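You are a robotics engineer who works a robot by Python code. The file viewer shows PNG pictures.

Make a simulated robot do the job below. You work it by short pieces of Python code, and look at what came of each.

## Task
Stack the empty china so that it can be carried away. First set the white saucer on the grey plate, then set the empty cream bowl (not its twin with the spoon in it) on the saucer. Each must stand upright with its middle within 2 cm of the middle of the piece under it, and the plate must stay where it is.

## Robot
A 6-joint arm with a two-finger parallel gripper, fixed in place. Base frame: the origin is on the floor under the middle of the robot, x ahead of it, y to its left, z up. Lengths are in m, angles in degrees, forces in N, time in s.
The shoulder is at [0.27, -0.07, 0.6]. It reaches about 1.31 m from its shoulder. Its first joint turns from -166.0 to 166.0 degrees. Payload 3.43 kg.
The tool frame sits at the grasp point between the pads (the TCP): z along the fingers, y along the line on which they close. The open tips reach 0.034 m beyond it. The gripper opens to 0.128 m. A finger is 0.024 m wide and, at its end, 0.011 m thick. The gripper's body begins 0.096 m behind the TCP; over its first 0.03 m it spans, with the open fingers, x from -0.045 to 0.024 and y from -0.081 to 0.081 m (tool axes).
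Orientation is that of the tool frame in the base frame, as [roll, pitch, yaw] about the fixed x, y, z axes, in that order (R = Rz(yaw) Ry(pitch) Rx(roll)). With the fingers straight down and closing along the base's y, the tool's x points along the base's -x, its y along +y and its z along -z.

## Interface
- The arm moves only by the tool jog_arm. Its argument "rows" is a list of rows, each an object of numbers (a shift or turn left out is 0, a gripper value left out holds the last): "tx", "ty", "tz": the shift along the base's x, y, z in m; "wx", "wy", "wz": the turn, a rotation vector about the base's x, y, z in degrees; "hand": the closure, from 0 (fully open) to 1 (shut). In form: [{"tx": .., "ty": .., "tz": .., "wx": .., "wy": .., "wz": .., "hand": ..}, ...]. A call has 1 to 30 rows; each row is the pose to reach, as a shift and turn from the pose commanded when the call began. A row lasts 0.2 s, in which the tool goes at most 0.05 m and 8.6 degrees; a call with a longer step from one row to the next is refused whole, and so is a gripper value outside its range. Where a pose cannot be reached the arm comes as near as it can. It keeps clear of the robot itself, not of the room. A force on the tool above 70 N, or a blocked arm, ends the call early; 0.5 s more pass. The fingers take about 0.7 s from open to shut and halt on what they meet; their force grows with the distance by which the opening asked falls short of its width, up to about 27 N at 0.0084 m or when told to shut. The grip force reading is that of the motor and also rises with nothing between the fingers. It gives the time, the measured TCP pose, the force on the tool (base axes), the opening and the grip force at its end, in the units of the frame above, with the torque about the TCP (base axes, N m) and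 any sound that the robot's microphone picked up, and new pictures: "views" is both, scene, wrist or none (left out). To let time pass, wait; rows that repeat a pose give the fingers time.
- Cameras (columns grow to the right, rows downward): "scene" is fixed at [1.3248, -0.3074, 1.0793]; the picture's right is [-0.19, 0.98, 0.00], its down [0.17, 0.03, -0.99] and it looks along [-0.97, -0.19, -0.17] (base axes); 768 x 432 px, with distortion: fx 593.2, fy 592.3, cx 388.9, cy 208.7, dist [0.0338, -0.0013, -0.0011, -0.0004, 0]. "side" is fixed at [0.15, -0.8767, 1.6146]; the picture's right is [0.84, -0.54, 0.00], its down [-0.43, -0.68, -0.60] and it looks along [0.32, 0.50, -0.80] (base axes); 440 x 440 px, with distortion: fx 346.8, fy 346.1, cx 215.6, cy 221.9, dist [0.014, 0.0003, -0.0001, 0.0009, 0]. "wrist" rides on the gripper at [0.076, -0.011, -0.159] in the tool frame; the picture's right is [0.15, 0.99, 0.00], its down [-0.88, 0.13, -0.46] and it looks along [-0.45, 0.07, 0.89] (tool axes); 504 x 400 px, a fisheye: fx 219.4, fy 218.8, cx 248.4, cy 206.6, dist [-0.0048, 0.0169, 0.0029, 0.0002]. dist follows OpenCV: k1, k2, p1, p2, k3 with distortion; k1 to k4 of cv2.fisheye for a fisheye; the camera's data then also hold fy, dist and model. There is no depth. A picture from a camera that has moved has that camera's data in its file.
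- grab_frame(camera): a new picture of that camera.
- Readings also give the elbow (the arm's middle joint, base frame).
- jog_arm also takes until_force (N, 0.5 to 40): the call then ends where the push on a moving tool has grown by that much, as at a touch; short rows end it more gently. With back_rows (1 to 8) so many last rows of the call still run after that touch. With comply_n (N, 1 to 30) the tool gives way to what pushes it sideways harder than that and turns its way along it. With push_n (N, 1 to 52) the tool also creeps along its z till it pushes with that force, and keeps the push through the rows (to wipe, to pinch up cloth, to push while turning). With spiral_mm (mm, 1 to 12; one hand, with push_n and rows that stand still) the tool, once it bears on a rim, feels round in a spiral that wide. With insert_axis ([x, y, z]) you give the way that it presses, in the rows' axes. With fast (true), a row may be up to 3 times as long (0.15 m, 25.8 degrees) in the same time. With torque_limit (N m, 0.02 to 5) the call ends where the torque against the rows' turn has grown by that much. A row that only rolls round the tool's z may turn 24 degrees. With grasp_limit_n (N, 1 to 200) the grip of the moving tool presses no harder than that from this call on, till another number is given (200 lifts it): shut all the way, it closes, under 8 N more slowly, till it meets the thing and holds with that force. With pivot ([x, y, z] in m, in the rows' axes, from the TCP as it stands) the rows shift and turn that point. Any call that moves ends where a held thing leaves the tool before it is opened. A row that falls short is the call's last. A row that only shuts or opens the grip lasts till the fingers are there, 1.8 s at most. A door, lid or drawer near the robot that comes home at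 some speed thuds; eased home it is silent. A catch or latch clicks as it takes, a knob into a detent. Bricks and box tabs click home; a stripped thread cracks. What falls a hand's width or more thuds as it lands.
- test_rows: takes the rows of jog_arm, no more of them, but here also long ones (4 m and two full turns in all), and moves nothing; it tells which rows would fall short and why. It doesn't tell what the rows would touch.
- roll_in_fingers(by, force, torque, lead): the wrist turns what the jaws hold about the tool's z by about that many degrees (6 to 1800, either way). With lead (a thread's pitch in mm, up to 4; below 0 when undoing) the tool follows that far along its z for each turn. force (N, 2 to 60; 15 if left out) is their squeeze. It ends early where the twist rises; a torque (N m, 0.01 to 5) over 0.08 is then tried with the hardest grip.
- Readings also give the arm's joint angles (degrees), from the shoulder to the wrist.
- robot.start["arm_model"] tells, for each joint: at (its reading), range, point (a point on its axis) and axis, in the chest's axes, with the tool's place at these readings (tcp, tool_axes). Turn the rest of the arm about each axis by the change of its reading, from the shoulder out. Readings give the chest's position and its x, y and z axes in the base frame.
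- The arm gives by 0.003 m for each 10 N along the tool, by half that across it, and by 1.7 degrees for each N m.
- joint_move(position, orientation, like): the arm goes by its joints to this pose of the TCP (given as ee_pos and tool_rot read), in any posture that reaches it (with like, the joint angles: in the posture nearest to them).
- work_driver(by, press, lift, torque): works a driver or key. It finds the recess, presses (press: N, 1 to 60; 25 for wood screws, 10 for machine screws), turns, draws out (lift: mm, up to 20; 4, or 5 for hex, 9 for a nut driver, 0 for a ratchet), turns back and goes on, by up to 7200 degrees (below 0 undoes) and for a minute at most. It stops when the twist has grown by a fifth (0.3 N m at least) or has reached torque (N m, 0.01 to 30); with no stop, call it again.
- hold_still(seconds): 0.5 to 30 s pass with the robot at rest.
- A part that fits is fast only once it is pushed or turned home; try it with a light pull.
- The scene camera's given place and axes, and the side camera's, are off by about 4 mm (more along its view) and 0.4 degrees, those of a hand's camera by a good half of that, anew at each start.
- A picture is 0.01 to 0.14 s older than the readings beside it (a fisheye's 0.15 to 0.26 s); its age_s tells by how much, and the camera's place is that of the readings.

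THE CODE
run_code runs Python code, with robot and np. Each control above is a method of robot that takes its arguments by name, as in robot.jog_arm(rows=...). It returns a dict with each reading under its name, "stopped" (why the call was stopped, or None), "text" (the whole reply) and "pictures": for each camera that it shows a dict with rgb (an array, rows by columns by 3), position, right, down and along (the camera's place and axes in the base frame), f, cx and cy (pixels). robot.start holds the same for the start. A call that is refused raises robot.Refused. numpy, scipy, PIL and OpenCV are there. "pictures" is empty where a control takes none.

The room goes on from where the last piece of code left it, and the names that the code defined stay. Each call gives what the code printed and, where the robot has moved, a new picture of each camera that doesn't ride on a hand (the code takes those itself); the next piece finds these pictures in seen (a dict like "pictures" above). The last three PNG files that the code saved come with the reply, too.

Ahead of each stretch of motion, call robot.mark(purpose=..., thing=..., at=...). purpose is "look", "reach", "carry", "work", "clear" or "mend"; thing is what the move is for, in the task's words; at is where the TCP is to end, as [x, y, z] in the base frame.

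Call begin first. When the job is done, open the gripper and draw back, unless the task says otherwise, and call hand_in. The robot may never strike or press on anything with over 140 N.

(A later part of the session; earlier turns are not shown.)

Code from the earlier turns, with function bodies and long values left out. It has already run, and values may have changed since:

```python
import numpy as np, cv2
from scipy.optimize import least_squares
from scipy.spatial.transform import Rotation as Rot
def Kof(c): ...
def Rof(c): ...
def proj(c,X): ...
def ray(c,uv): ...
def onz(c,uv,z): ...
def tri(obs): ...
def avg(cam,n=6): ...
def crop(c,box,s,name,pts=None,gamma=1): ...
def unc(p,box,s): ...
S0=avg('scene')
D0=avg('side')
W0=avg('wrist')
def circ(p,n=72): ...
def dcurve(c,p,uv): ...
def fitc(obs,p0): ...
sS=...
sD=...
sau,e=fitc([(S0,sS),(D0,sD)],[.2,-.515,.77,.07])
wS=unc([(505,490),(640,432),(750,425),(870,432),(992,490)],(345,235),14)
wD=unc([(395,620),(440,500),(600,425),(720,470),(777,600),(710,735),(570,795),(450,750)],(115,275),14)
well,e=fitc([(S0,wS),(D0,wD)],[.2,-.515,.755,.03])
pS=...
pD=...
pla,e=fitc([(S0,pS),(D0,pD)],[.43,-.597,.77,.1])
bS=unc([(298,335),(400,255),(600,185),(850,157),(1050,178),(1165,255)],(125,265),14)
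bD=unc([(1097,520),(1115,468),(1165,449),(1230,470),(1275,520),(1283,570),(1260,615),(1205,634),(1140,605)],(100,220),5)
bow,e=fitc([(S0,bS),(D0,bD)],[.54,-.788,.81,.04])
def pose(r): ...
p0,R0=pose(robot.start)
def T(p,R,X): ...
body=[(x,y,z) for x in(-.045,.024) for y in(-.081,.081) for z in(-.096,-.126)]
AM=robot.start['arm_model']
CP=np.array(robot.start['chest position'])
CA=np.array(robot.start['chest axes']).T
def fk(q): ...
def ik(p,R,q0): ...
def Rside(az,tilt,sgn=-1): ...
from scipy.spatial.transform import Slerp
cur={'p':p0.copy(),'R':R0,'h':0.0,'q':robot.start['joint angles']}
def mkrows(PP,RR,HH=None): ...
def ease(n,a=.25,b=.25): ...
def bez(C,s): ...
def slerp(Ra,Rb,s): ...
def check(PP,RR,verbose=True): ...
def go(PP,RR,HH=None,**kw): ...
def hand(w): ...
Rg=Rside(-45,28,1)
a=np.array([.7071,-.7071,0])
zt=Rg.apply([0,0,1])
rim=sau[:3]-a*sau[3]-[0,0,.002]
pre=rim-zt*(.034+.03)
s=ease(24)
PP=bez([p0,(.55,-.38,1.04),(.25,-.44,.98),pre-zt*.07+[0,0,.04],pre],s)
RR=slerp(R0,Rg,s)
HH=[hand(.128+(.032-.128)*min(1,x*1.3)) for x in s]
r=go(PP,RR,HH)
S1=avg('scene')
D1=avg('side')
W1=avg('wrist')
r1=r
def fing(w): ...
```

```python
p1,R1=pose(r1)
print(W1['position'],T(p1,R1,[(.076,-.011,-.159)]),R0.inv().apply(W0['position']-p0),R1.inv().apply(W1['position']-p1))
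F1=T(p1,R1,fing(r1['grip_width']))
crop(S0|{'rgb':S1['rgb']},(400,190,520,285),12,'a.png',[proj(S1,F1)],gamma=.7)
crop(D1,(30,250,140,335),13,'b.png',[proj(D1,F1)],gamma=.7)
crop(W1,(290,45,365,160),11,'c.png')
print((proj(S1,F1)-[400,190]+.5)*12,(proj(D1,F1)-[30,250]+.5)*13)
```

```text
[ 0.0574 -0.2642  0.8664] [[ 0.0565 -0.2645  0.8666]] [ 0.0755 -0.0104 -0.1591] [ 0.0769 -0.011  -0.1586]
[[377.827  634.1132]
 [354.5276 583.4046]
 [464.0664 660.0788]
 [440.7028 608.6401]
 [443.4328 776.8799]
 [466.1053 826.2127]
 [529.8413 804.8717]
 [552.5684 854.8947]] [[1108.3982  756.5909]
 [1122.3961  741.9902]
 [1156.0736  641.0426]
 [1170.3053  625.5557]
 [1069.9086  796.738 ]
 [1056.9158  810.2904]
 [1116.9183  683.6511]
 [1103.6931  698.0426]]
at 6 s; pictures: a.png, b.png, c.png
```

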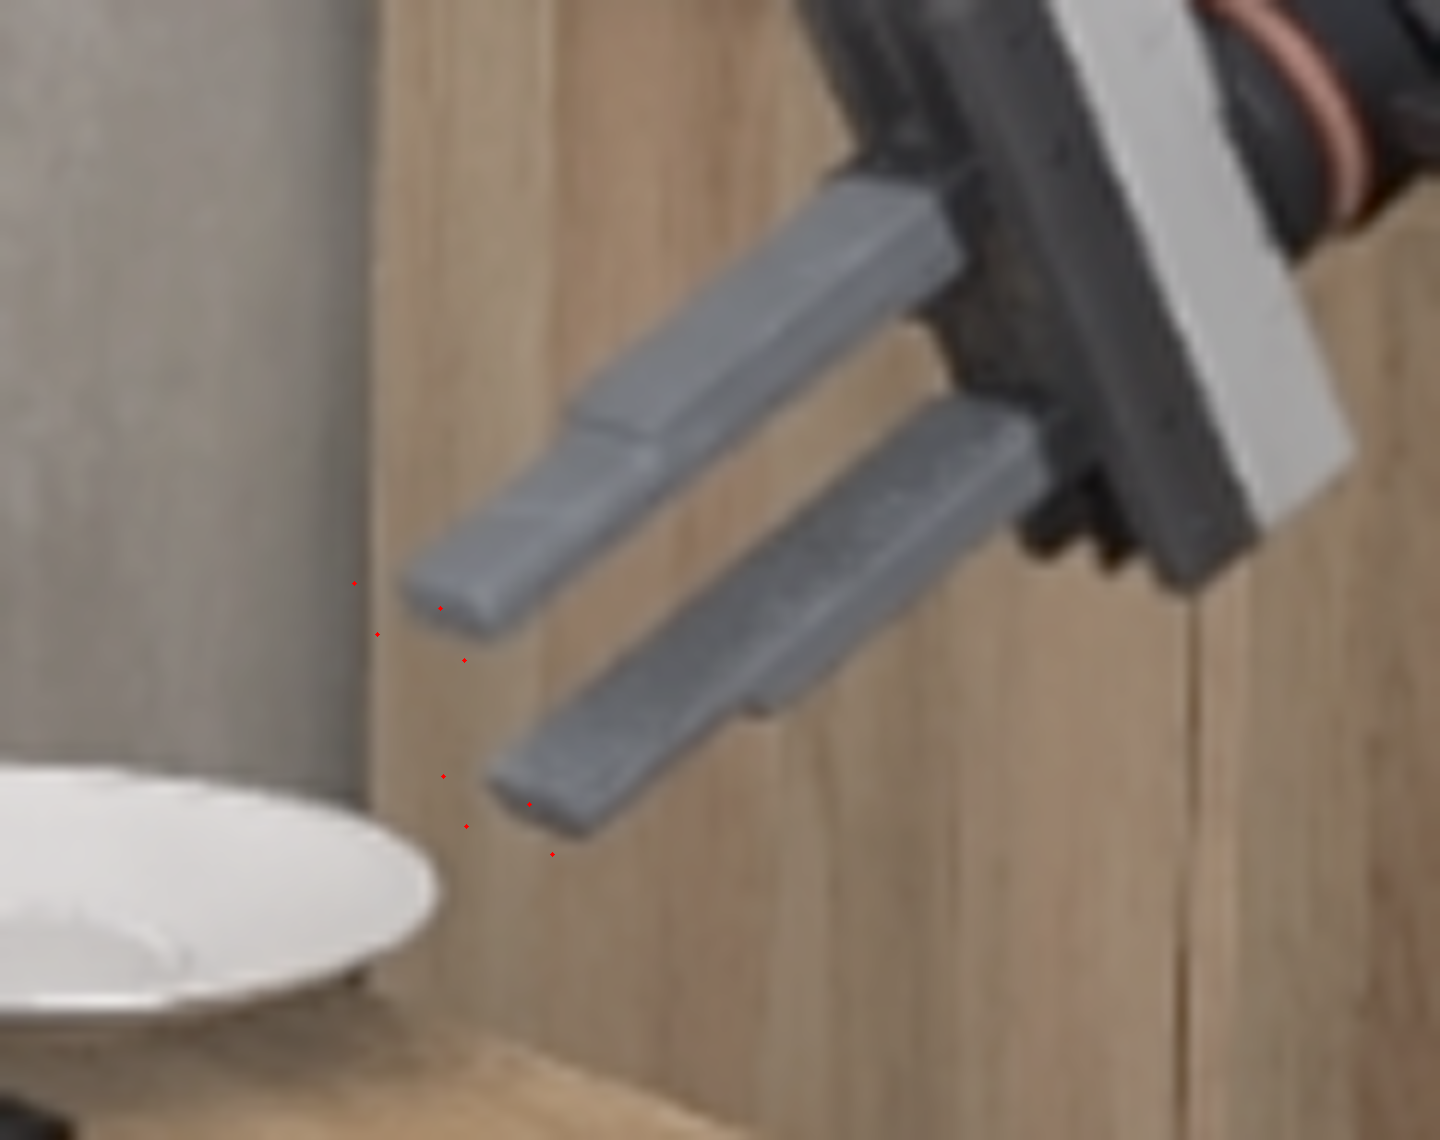

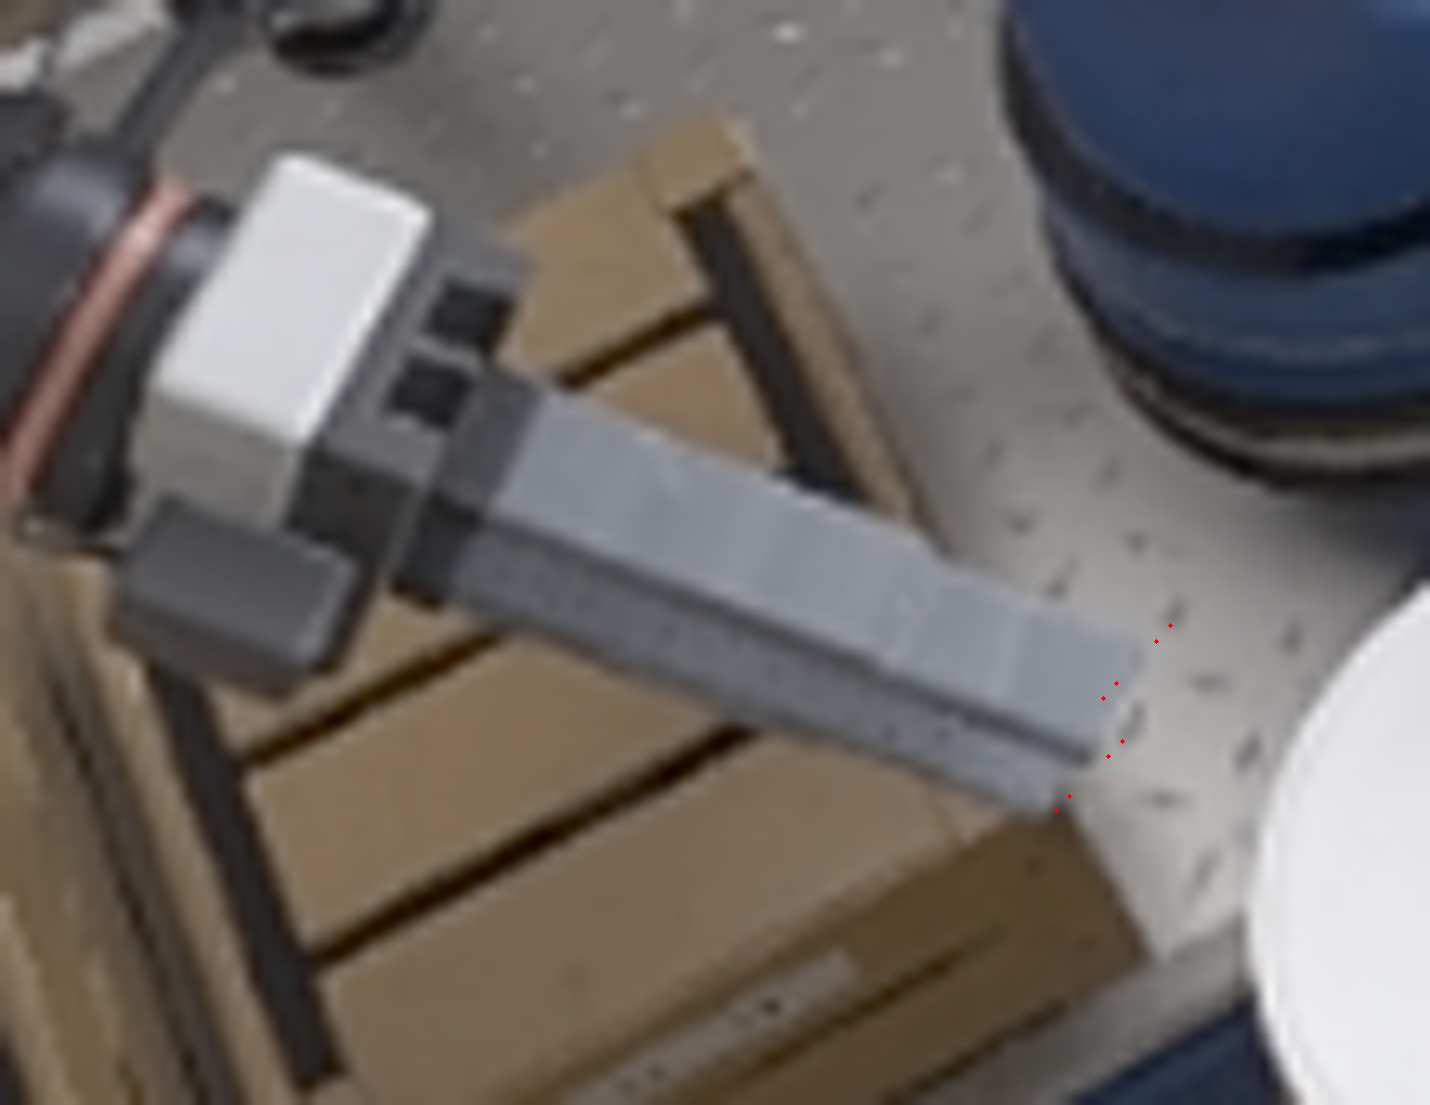

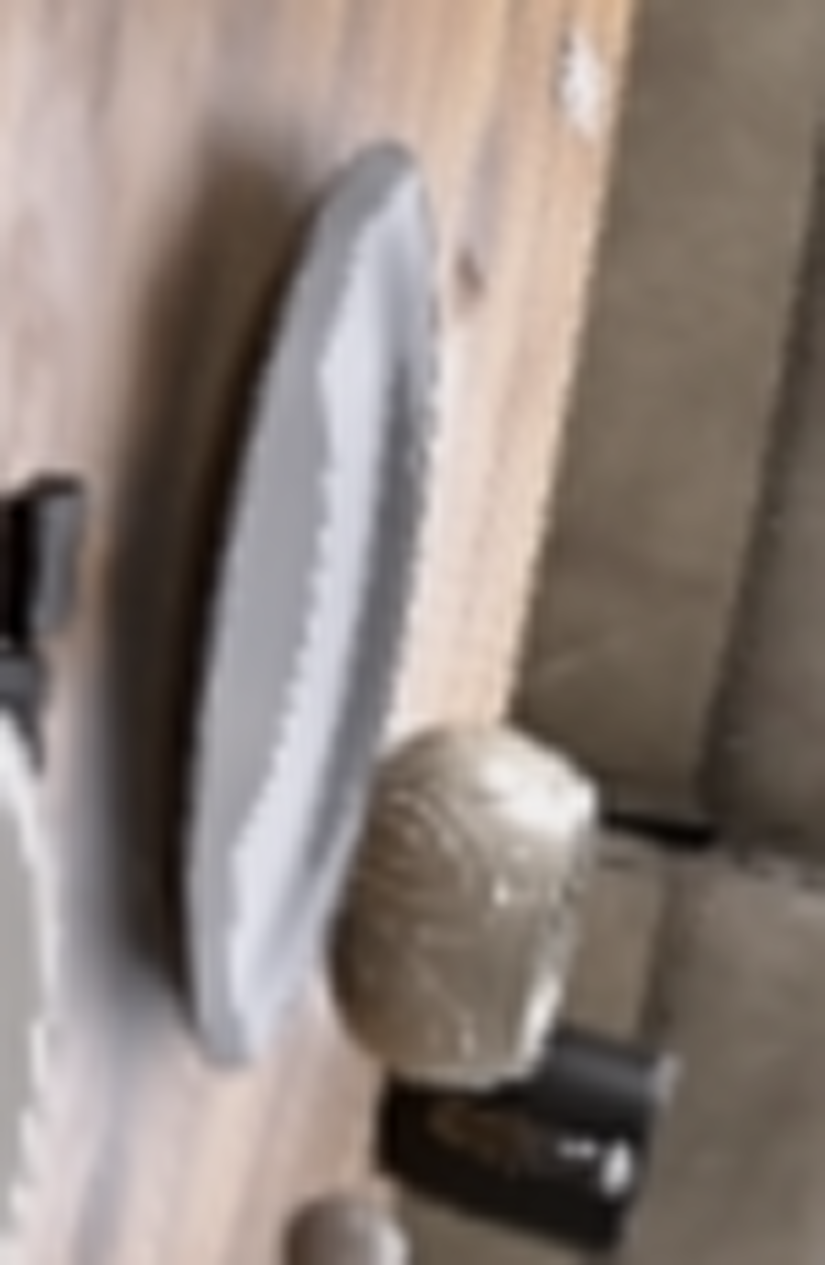

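```python
def adj(c,x):
    c=dict(c);M=Rof(c);c['position']=c['position']+x[:3]@M
    M2=Rot.from_rotvec(x[3:6]).as_matrix()@M;c['right'],c['down'],c['along']=M2;return c
sW=unc([(765,300),(690,345),(610,460),(545,610),(500,770),(484,930),(500,1070),(565,1137),(765,860),(810,700),(840,520),(830,385)],(190,70),8)
wW=unc([(660,520),(600,580),(555,690),(540,800),(570,887),(660,780),(695,680),(708,590)],(190,70),8)
pW=unc([(390,140),(320,205),(260,390),(215,600),(188,820),(190,980),(230,1068),(300,985),(385,740),(420,530),(440,330),(428,200)],(290,45),11)
tipc=lambda w:[(0,s*(w/2+.0045),.033) for s in(1,-1)]
known=[('S',T(p1,R1,tipc(.0314)),unc([(450,607),(541,802)],(400,190),12)),
       ('S',T(p0,R0,tipc(.128)),unc([(1183,1284),(181,1266)],(550,0),7)),
       ('D',T(p1,R1,tipc(.0314))[:1],unc([(1119,700)],(30,250),13)),
       ('D',T(p0,R0,tipc(.128)),unc([(342,971),(613,1211)],(185,0),10)),
       ('W0',T(p0,R0,[(.0115,-.064,.034),(-.0115,-.064,.034),(.0115,.064,.034),(-.0115,.064,.034)]),unc([(490,103),(488,190),(1027,177),(1003,255)],(60,140),4)),
       ('W1',T(p1,R1,[(.0115,-.0157,.034),(.0115,.0157,.034)]),unc([(345,803),(622,846)],(190,70),8))]
pts=[[('S',(664,362)),('D',(189.5,172.5)),('W0',(290.7,87.5))],[('S',(239,403)),('D',(334.5,244)),('W0',(77.5,163))],[('S',unc((1448,499),(90,180),4)),('D',unc((543,91),(100,220),5)),('W0',(152,25))]]
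X0=[[.539,-.102,.747],[.749,-.595,.75],[.439,-.386,.773]]
cir=[[('S',sS),('D',sD),('W1',sW)],[('S',wS),('D',wD),('W1',wW)],[('S',pS),('D',pD),('W1',pW)],[('S',bS),('D',bD)]]
def cams(x): return {'S':adj(S0,x[:6]),'D':adj(D0,x[6:12]),'W0':adj(W0,x[12:18]),'W1':adj(W1,x[12:18])}
def res(x):
    C=cams(x);o=[x[:18]/np.r_[[.003,.003,.005,.005,.005,.005]*2,.002,.002,.003,.003,.003,.003]]
    for k,X,uv in known:o.append((proj(C[k],X)-uv).ravel()/.6)
    for i,ob in enumerate(pts):
        for k,uv in ob:o.append((proj(C[k],x[18+3*i:21+3*i])[0]-uv)/.8)
    for i,ob in enumerate(cir):
        for k,uv in ob:o.append(dcurve(C[k],x[27+4*i:31+4*i],uv)/.7)
    return np.concatenate(o)
x0=np.r_[np.zeros(18),np.ravel(X0),sau,well,pla,bow]
rr=least_squares(res,x0,x_scale=.01,loss='soft_l1');XB=rr.x
print(XB[:18].reshape(3,6));print(XB[18:27].reshape(3,3));print(XB[27:].reshape(4,4));print(np.sqrt(np.mean(rr.fun**2)))
sau,well,pla,bow=XB[27:].reshape(4,4);C=cams(XB)
# table edge height from wrist + side
eD=[(189.5,172.5),unc((510,0),(115,275),14),unc((60,1185),(115,275),14)]
eW=unc([(552,0),(505,300),(355,1340)],(190,70),8)
n=np.array([.703,-.711,0])
for z in(.746,.748,.75,.752): print(z,(onz(C['D'],eD,z)-sau[:3])@n,(onz(C['W1'],eW,z)-sau[:3])@n)
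fD=unc([(683,310),(720,230),(800,202),(880,235),(927,320),(890,400),(810,427),(720,390)],(115,245),6)
fW=unc([(330,480),(318,590),(295,700),(270,790)],(290,45),11)
print('plate floor',fitc([(C['D'],fD),(C['W1'],fW)],[.43,-.59,.755,.05]))
for z in(.752,.756,.76): X=onz(C['D'],fD,z);print(z,X.mean(0),np.linalg.norm(X[:,:2]-pla[:2],axis=1))
crop(W1,(230,45,365,230),7,'a.png',[proj(C['W1'],circ(p)) for p in (sau,well,pla,bow)])
```

```text
[[-0.0006 -0.0018 -0.0011  0.0031  0.005   0.0026]
 [ 0.0002  0.0005  0.0003 -0.0041 -0.003   0.0019]
 [-0.0003  0.0011  0.0018 -0.0006 -0.0013 -0.0008]]
[[ 0.543  -0.1037  0.7515]
 [ 0.7529 -0.5948  0.7507]
 [ 0.4426 -0.3872  0.7739]]
[[ 0.2056 -0.5165  0.7701  0.075 ]
 [ 0.206  -0.5163  0.7573  0.0342]
 [ 0.4384 -0.5945  0.7697  0.0995]
 [ 0.5488 -0.788   0.8138  0.0433]]
0.6578642476500987
0.746 [-0.0582 -0.0581 -0.0583] [-0.0483 -0.0481 -0.0473]
0.748 [-0.0576 -0.0575 -0.0577] [-0.0522 -0.052  -0.0512]
0.75 [-0.0569 -0.0568 -0.0571] [-0.0561 -0.0559 -0.0552]
0.752 [-0.0563 -0.0562 -0.0564] [-0.06   -0.0598 -0.0591]
plate floor (array([ 0.4386, -0.595 ,  0.7562,  0.0535]), np.float64(0.19931028770929898))
0.752 [ 0.4395 -0.5938  0.752 ] [0.0531 0.0545 0.0559 0.0543 0.0552 0.0533 0.0518 0.0517]
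0.756 [ 0.4382 -0.5951  0.756 ] [0.0532 0.0531 0.0538 0.0525 0.0546 0.0541 0.0534 0.053 ]
0.76 [ 0.4369 -0.5964  0.76  ] [0.0534 0.0518 0.0517 0.0507 0.0541 0.055  0.055  0.0544]
at 6 s; pictures: a.png
```

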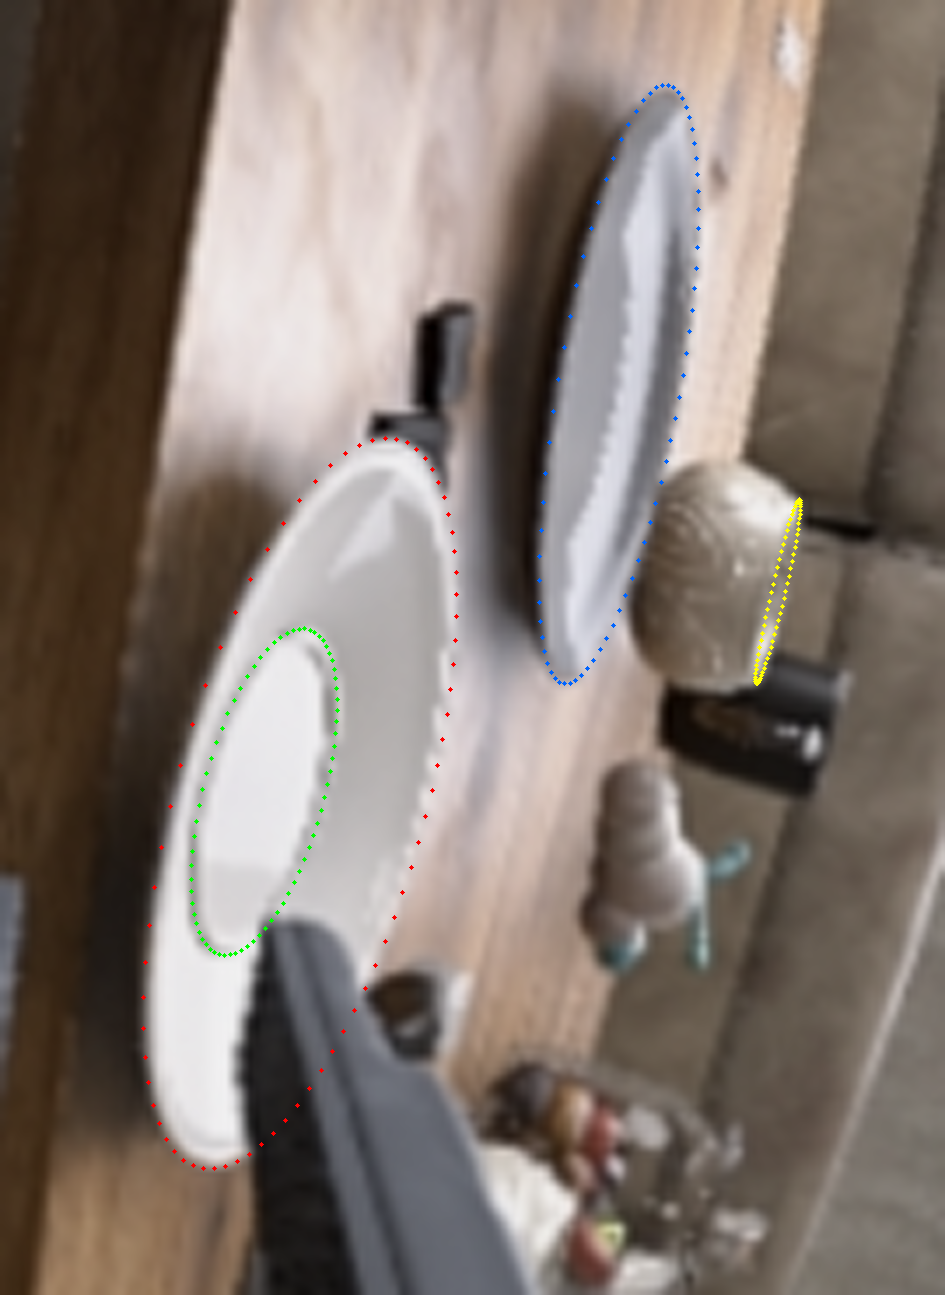

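```python
def wc(c): return adj(c,XB[12:18])
def sc(c): return adj(c,XB[:6])
def dc(c): return adj(c,XB[6:12])
def line(pb,n,Rb=None,a=.4,b=.5):
    s=ease(n,a,b);return [cur['p']+(np.array(pb)-cur['p'])*x for x in s],slerp(cur['R'],cur['R'] if Rb is None else Rb,s)
rim=np.r_[sau[:2],.7695]-a*.0745
pg=rim-zt*(.034-.0145)
robot.mark(purpose='reach',thing='white saucer',at=[float(x) for x in pg])
PP,RR=line(pg,6);print(pg)
r=go(PP,RR,[hand(w) for w in(.032,.032,.032,.027,.022,.018)])
W2=wc(avg('wrist'));S2=sc(avg('scene'));r2=r
F=T(*pose(r),fing(r['grip_width']))
crop(W2,(190,70,340,260),7,'a.png',[proj(W2,circ(sau)),proj(W2,F),proj(W2,[rim])])
crop(S2,(345,210,495,300),10,'b.png',[proj(S2,circ(sau)),proj(S2,F)],gamma=.7)
```

```text
[ 0.1407 -0.4516  0.7787]
time: 7.4
ee_pos: [0.1378, -0.451, 0.7799]
tool_rot: [118.3, -0.2, 45.1]
contact_force: [-0.4, -0.7, 0.3]
torque: [-0.02, 0.01, 0.0]
grip_width: 0.0177
grip_force: 0.0
joint angles: [142.3, -8.7, 0.0, 137.7, 63.3, 78.0, -37.8]
elbow: [0.3032, -0.0425, 1.1731]
joints allow a turn about the tool's z of: [210.0, -130.0]
chest position: [0.2699, -0.0011, 0.5986]
chest axes: [[1.0, 0.0, -0.0009], [0.0, 1.0, 0.0011], [0.0009, -0.0011, 1.0]]
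at 7 s; pictures: scene, side, a.png, b.png
```

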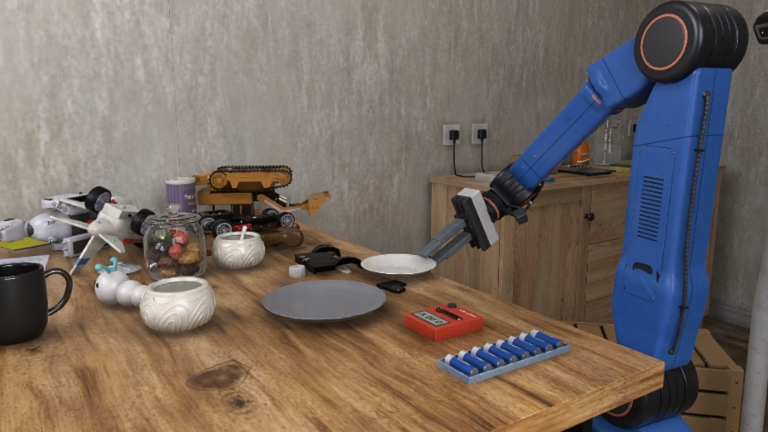

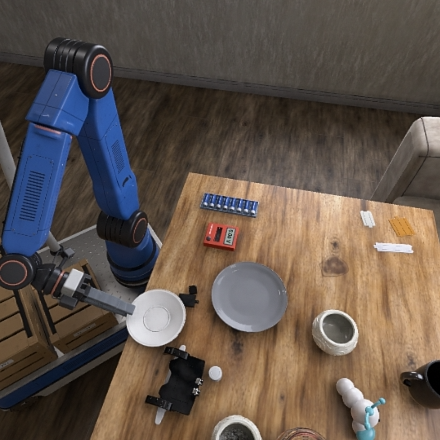

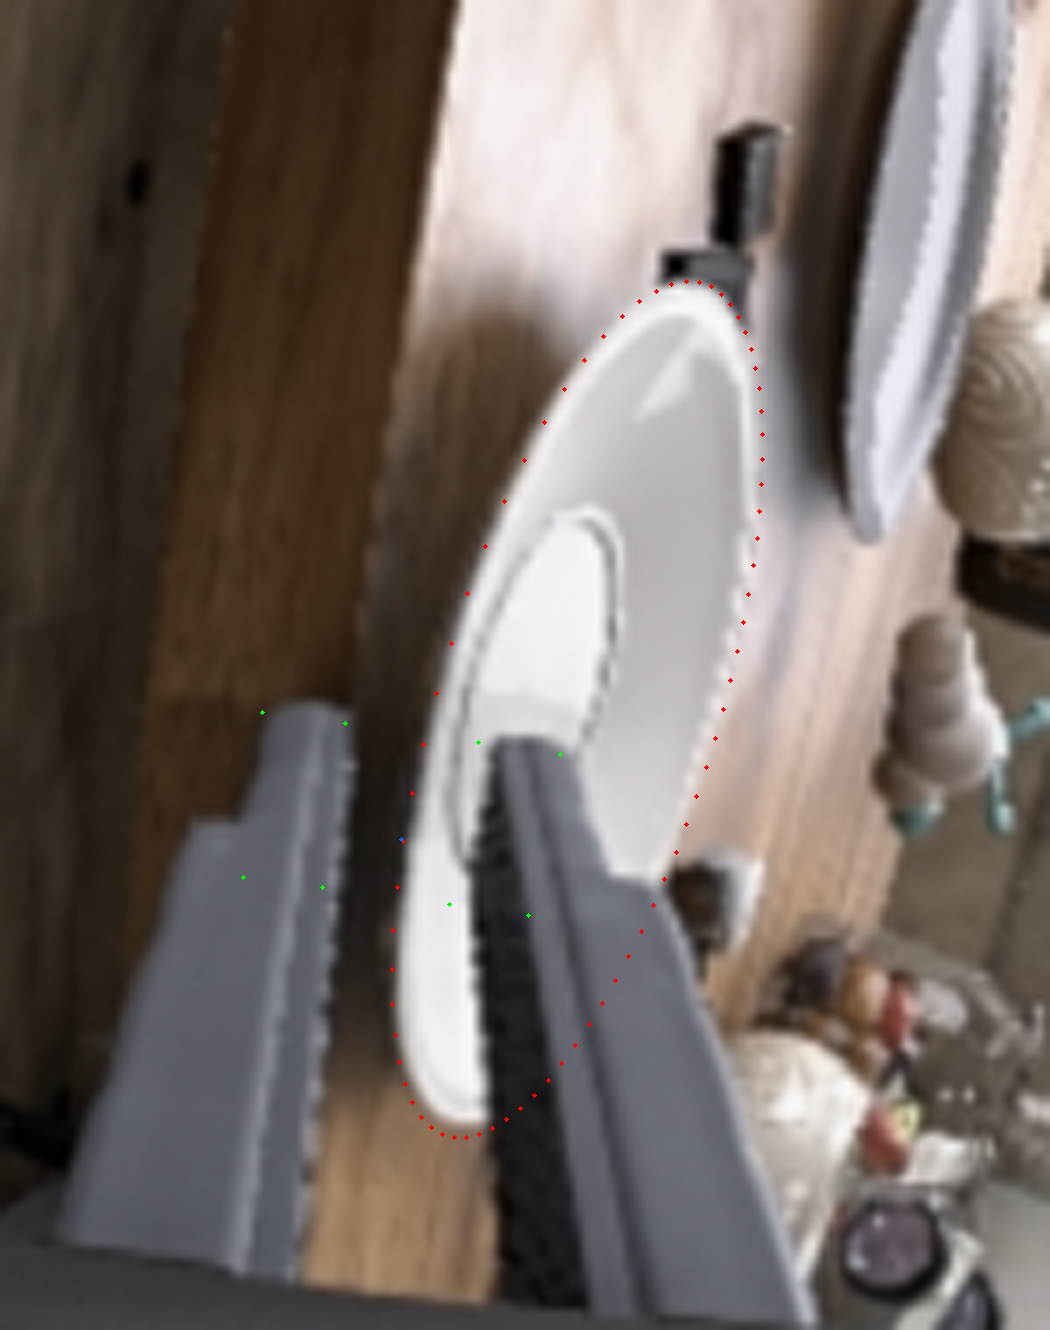

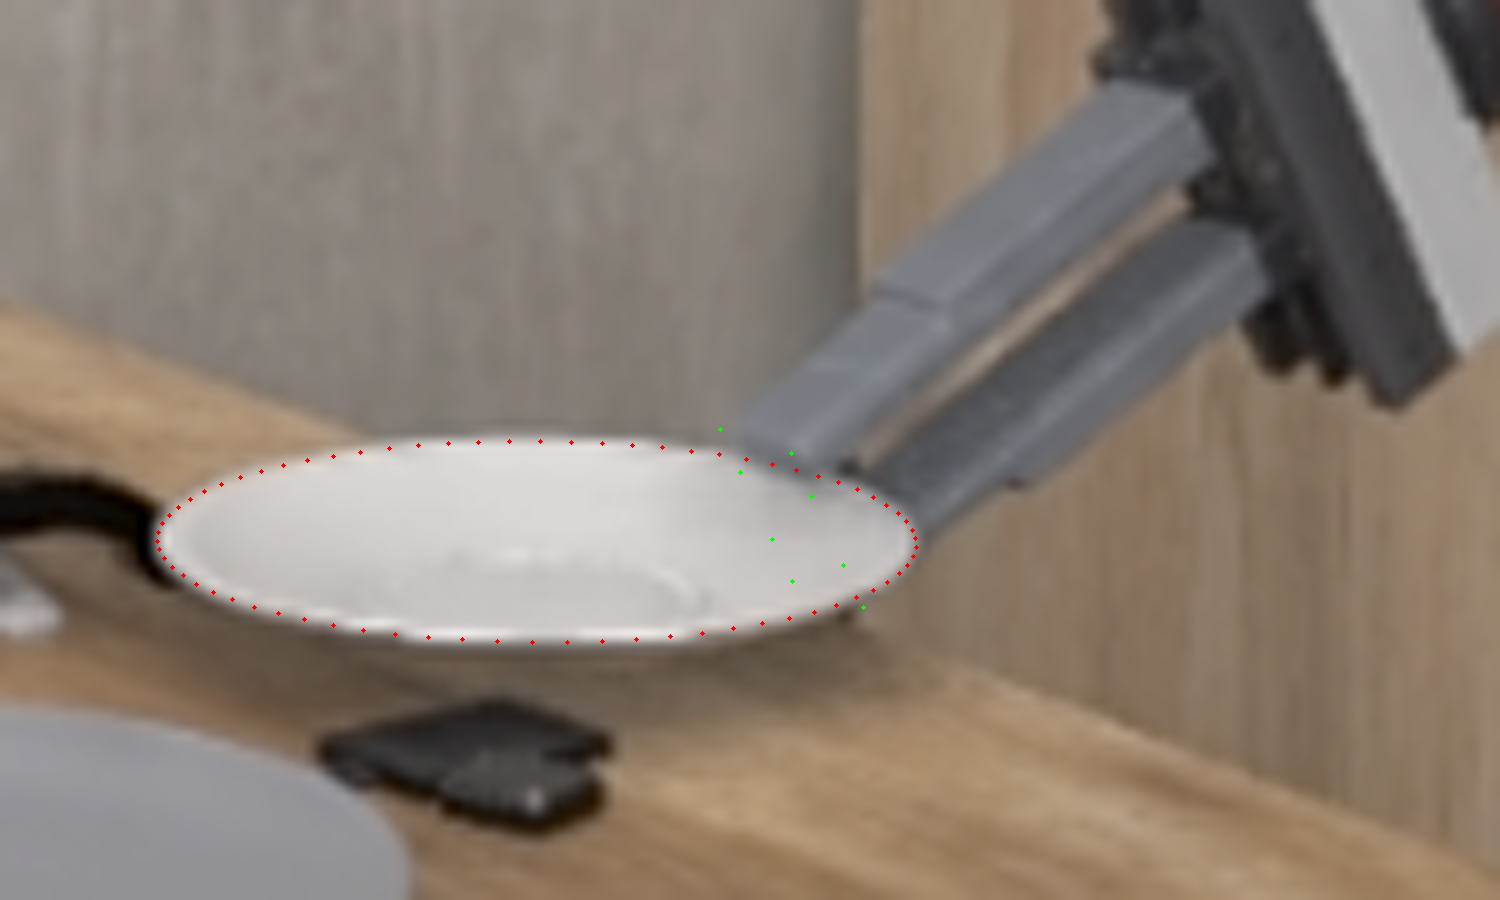

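```python
pb=cur['p']+zt*.002+np.array([.0007,.0007,0])
r=go([pb,pb],[Rg,Rg],[hand(.014),1.0])
W3=wc(avg('wrist'));S3=sc(avg('scene'));r3=r
F=T(*pose(r),fing(r['grip_width']))
crop(W3,(190,70,340,260),7,'a.png',[proj(W3,circ(sau)),proj(W3,F),proj(W3,[rim])])
crop(S3,(345,210,495,300),10,'b.png',[proj(S3,circ(sau))],gamma=.7)
```

```text
time: 8.1
ee_pos: [0.1402, -0.4501, 0.7802]
tool_rot: [117.9, -0.1, 44.9]
contact_force: [0.7, -1.3, 2.8]
torque: [-0.29, -0.34, -0.02]
grip_width: 0.0029
grip_force: 26.9
joint angles: [142.1, -8.7, 0.0, 137.9, 63.8, 78.0, -38.0]
elbow: [0.3032, -0.0425, 1.1731]
joints allow a turn about the tool's z of: [210.0, -130.0]
chest position: [0.2699, -0.001, 0.5987]
chest axes: [[1.0, 0.0, -0.0009], [0.0, 1.0, 0.001], [0.0009, -0.001, 1.0]]
at 8 s; pictures: scene, side, a.png, b.png
```

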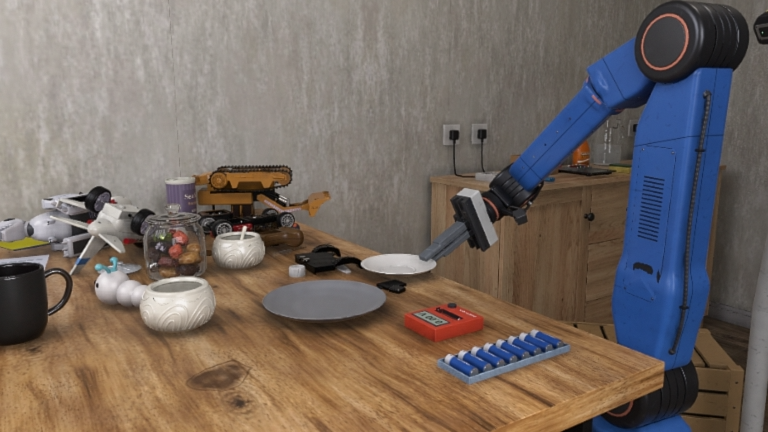

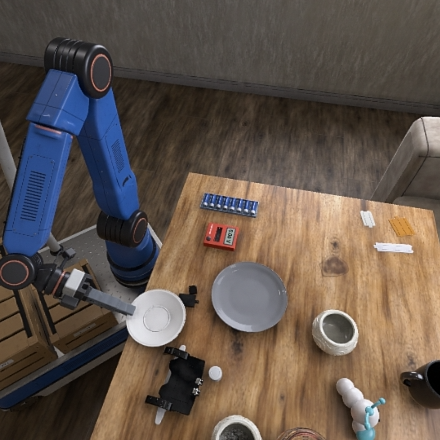

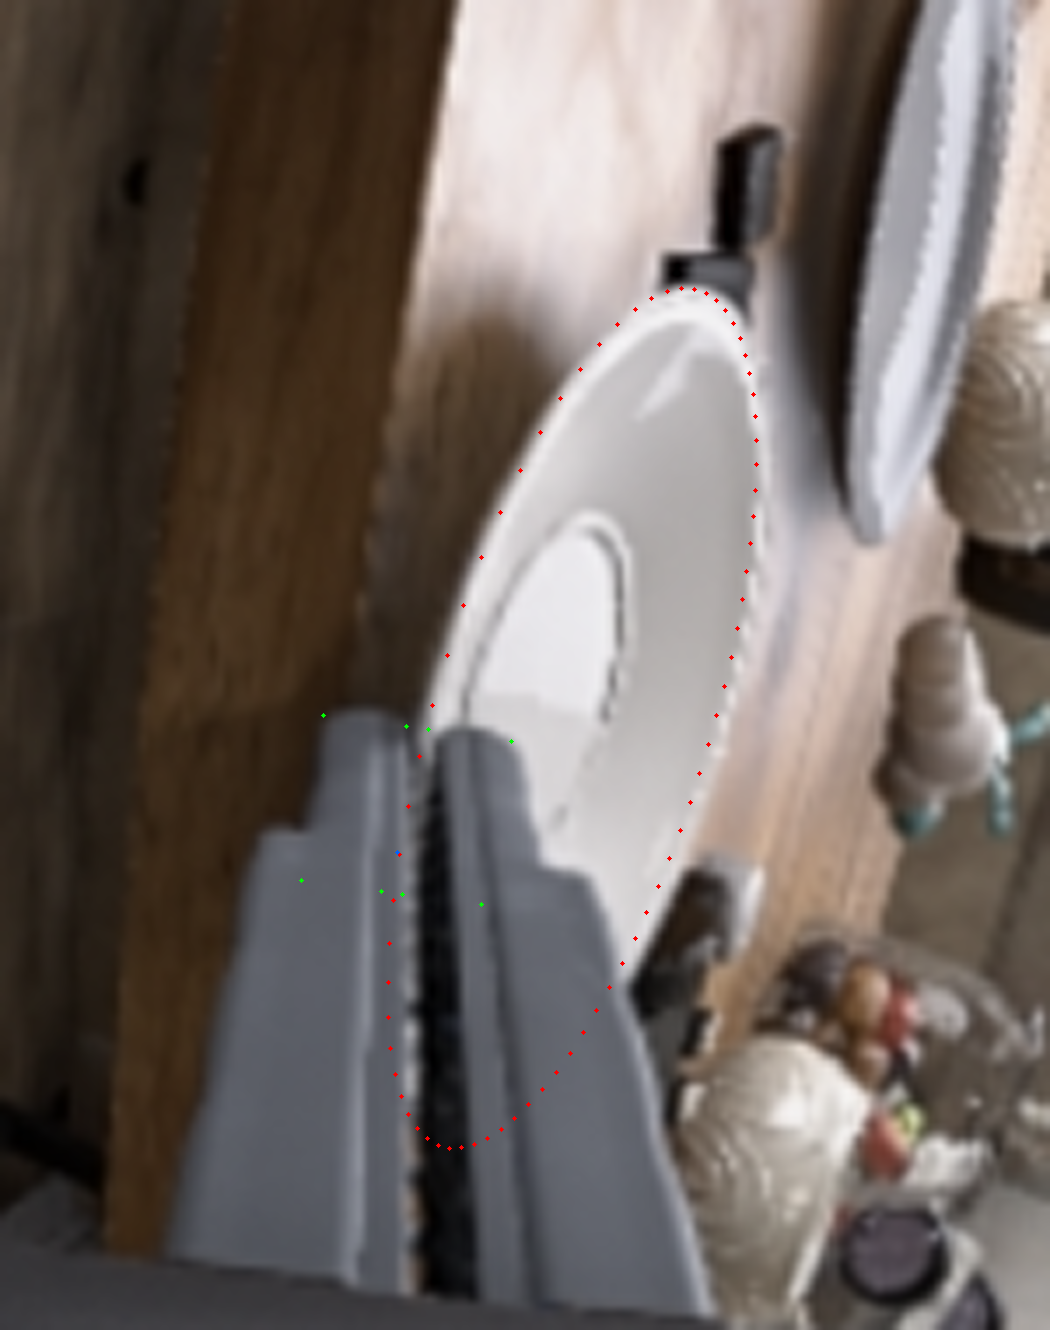

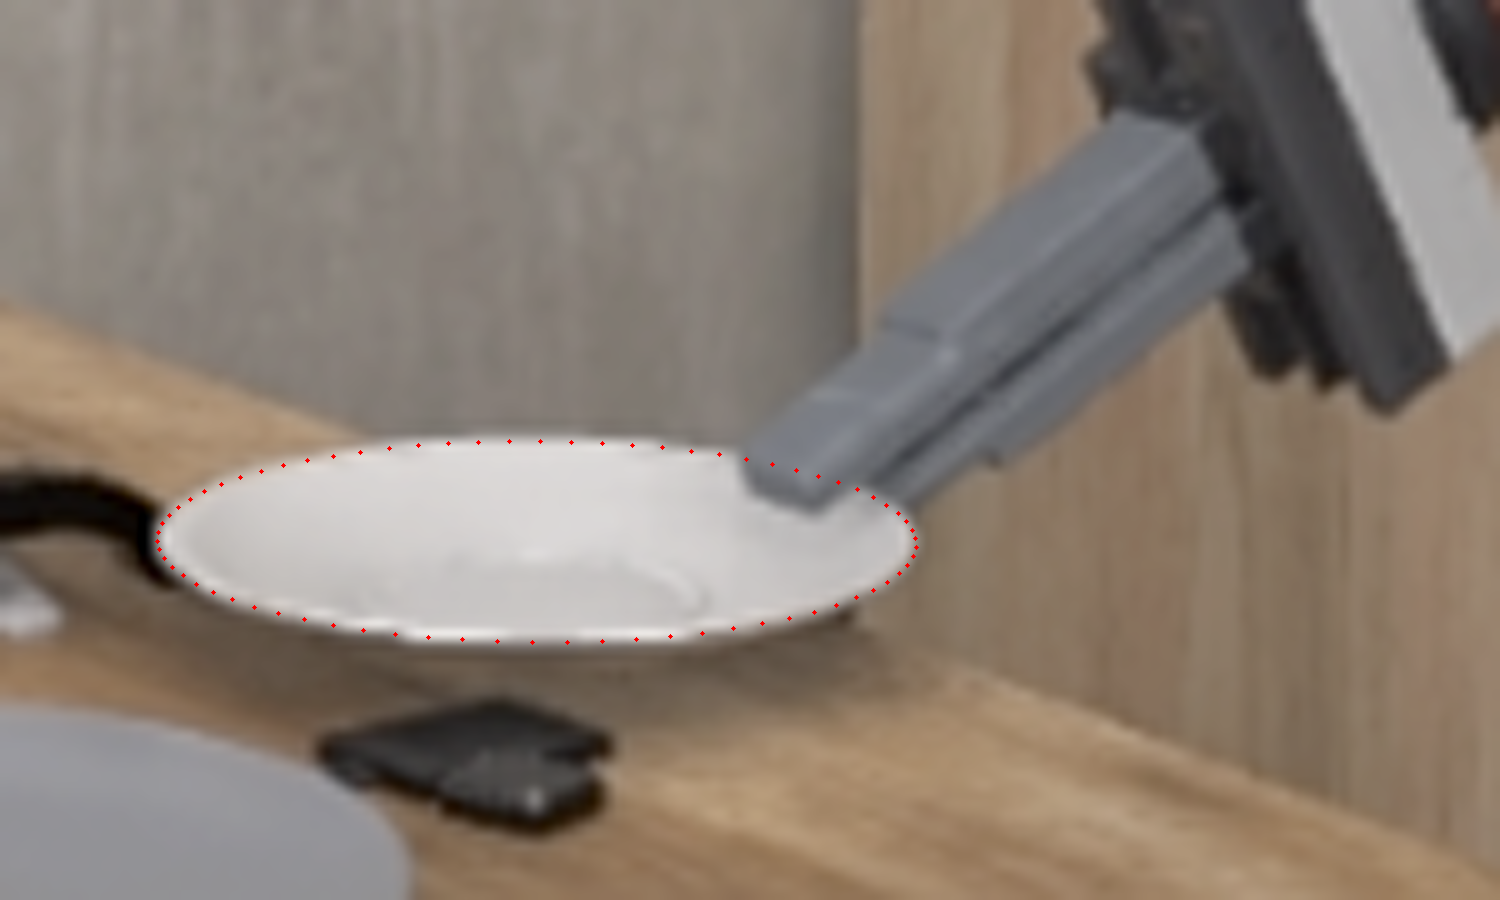

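```python
robot.mark(purpose='carry',thing='white saucer',at=[float(x) for x in cur['p']+np.r_[pla[:2]-sau[:2],.008]])
PP,RR=line(cur['p']+[.008,-.004,.045],6)
r=go(PP,RR)
W4=wc(avg('wrist'));S4=sc(avg('scene'));D4=dc(avg('side'));r4=r
p3,R3=pose(r3);p4,R4=pose(r4)
cs=T(p4,R4,R3.inv().apply(circ(sau)-p3))
crop(W4,(190,70,340,260),7,'a.png',[proj(W4,cs)])
crop(S4,(345,190,495,300),10,'b.png',[proj(S4,cs)],gamma=.8)
crop(D4,(105,265,205,355),12,'c.png',[proj(D4,cs)])
```

```text
time: 9.8
ee_pos: [0.1475, -0.4545, 0.8242]
tool_rot: [118.0, -0.1, 45.0]
contact_force: [0.2, -1.0, -2.1]
torque: [0.12, 0.1, 0.01]
grip_width: 0.0022
grip_force: 27.0
joint angles: [141.0, -12.0, 0.0, 134.7, 63.2, 79.9, -31.8]
elbow: [0.3274, -0.0224, 1.1688]
joints allow a turn about the tool's z of: [200.0, -140.0]
chest position: [0.2699, -0.0011, 0.5986]
chest axes: [[1.0, 0.0, -0.001], [0.0, 1.0, 0.0011], [0.001, -0.0011, 1.0]]
at 10 s; pictures: scene, side, a.png, b.png, c.png
```

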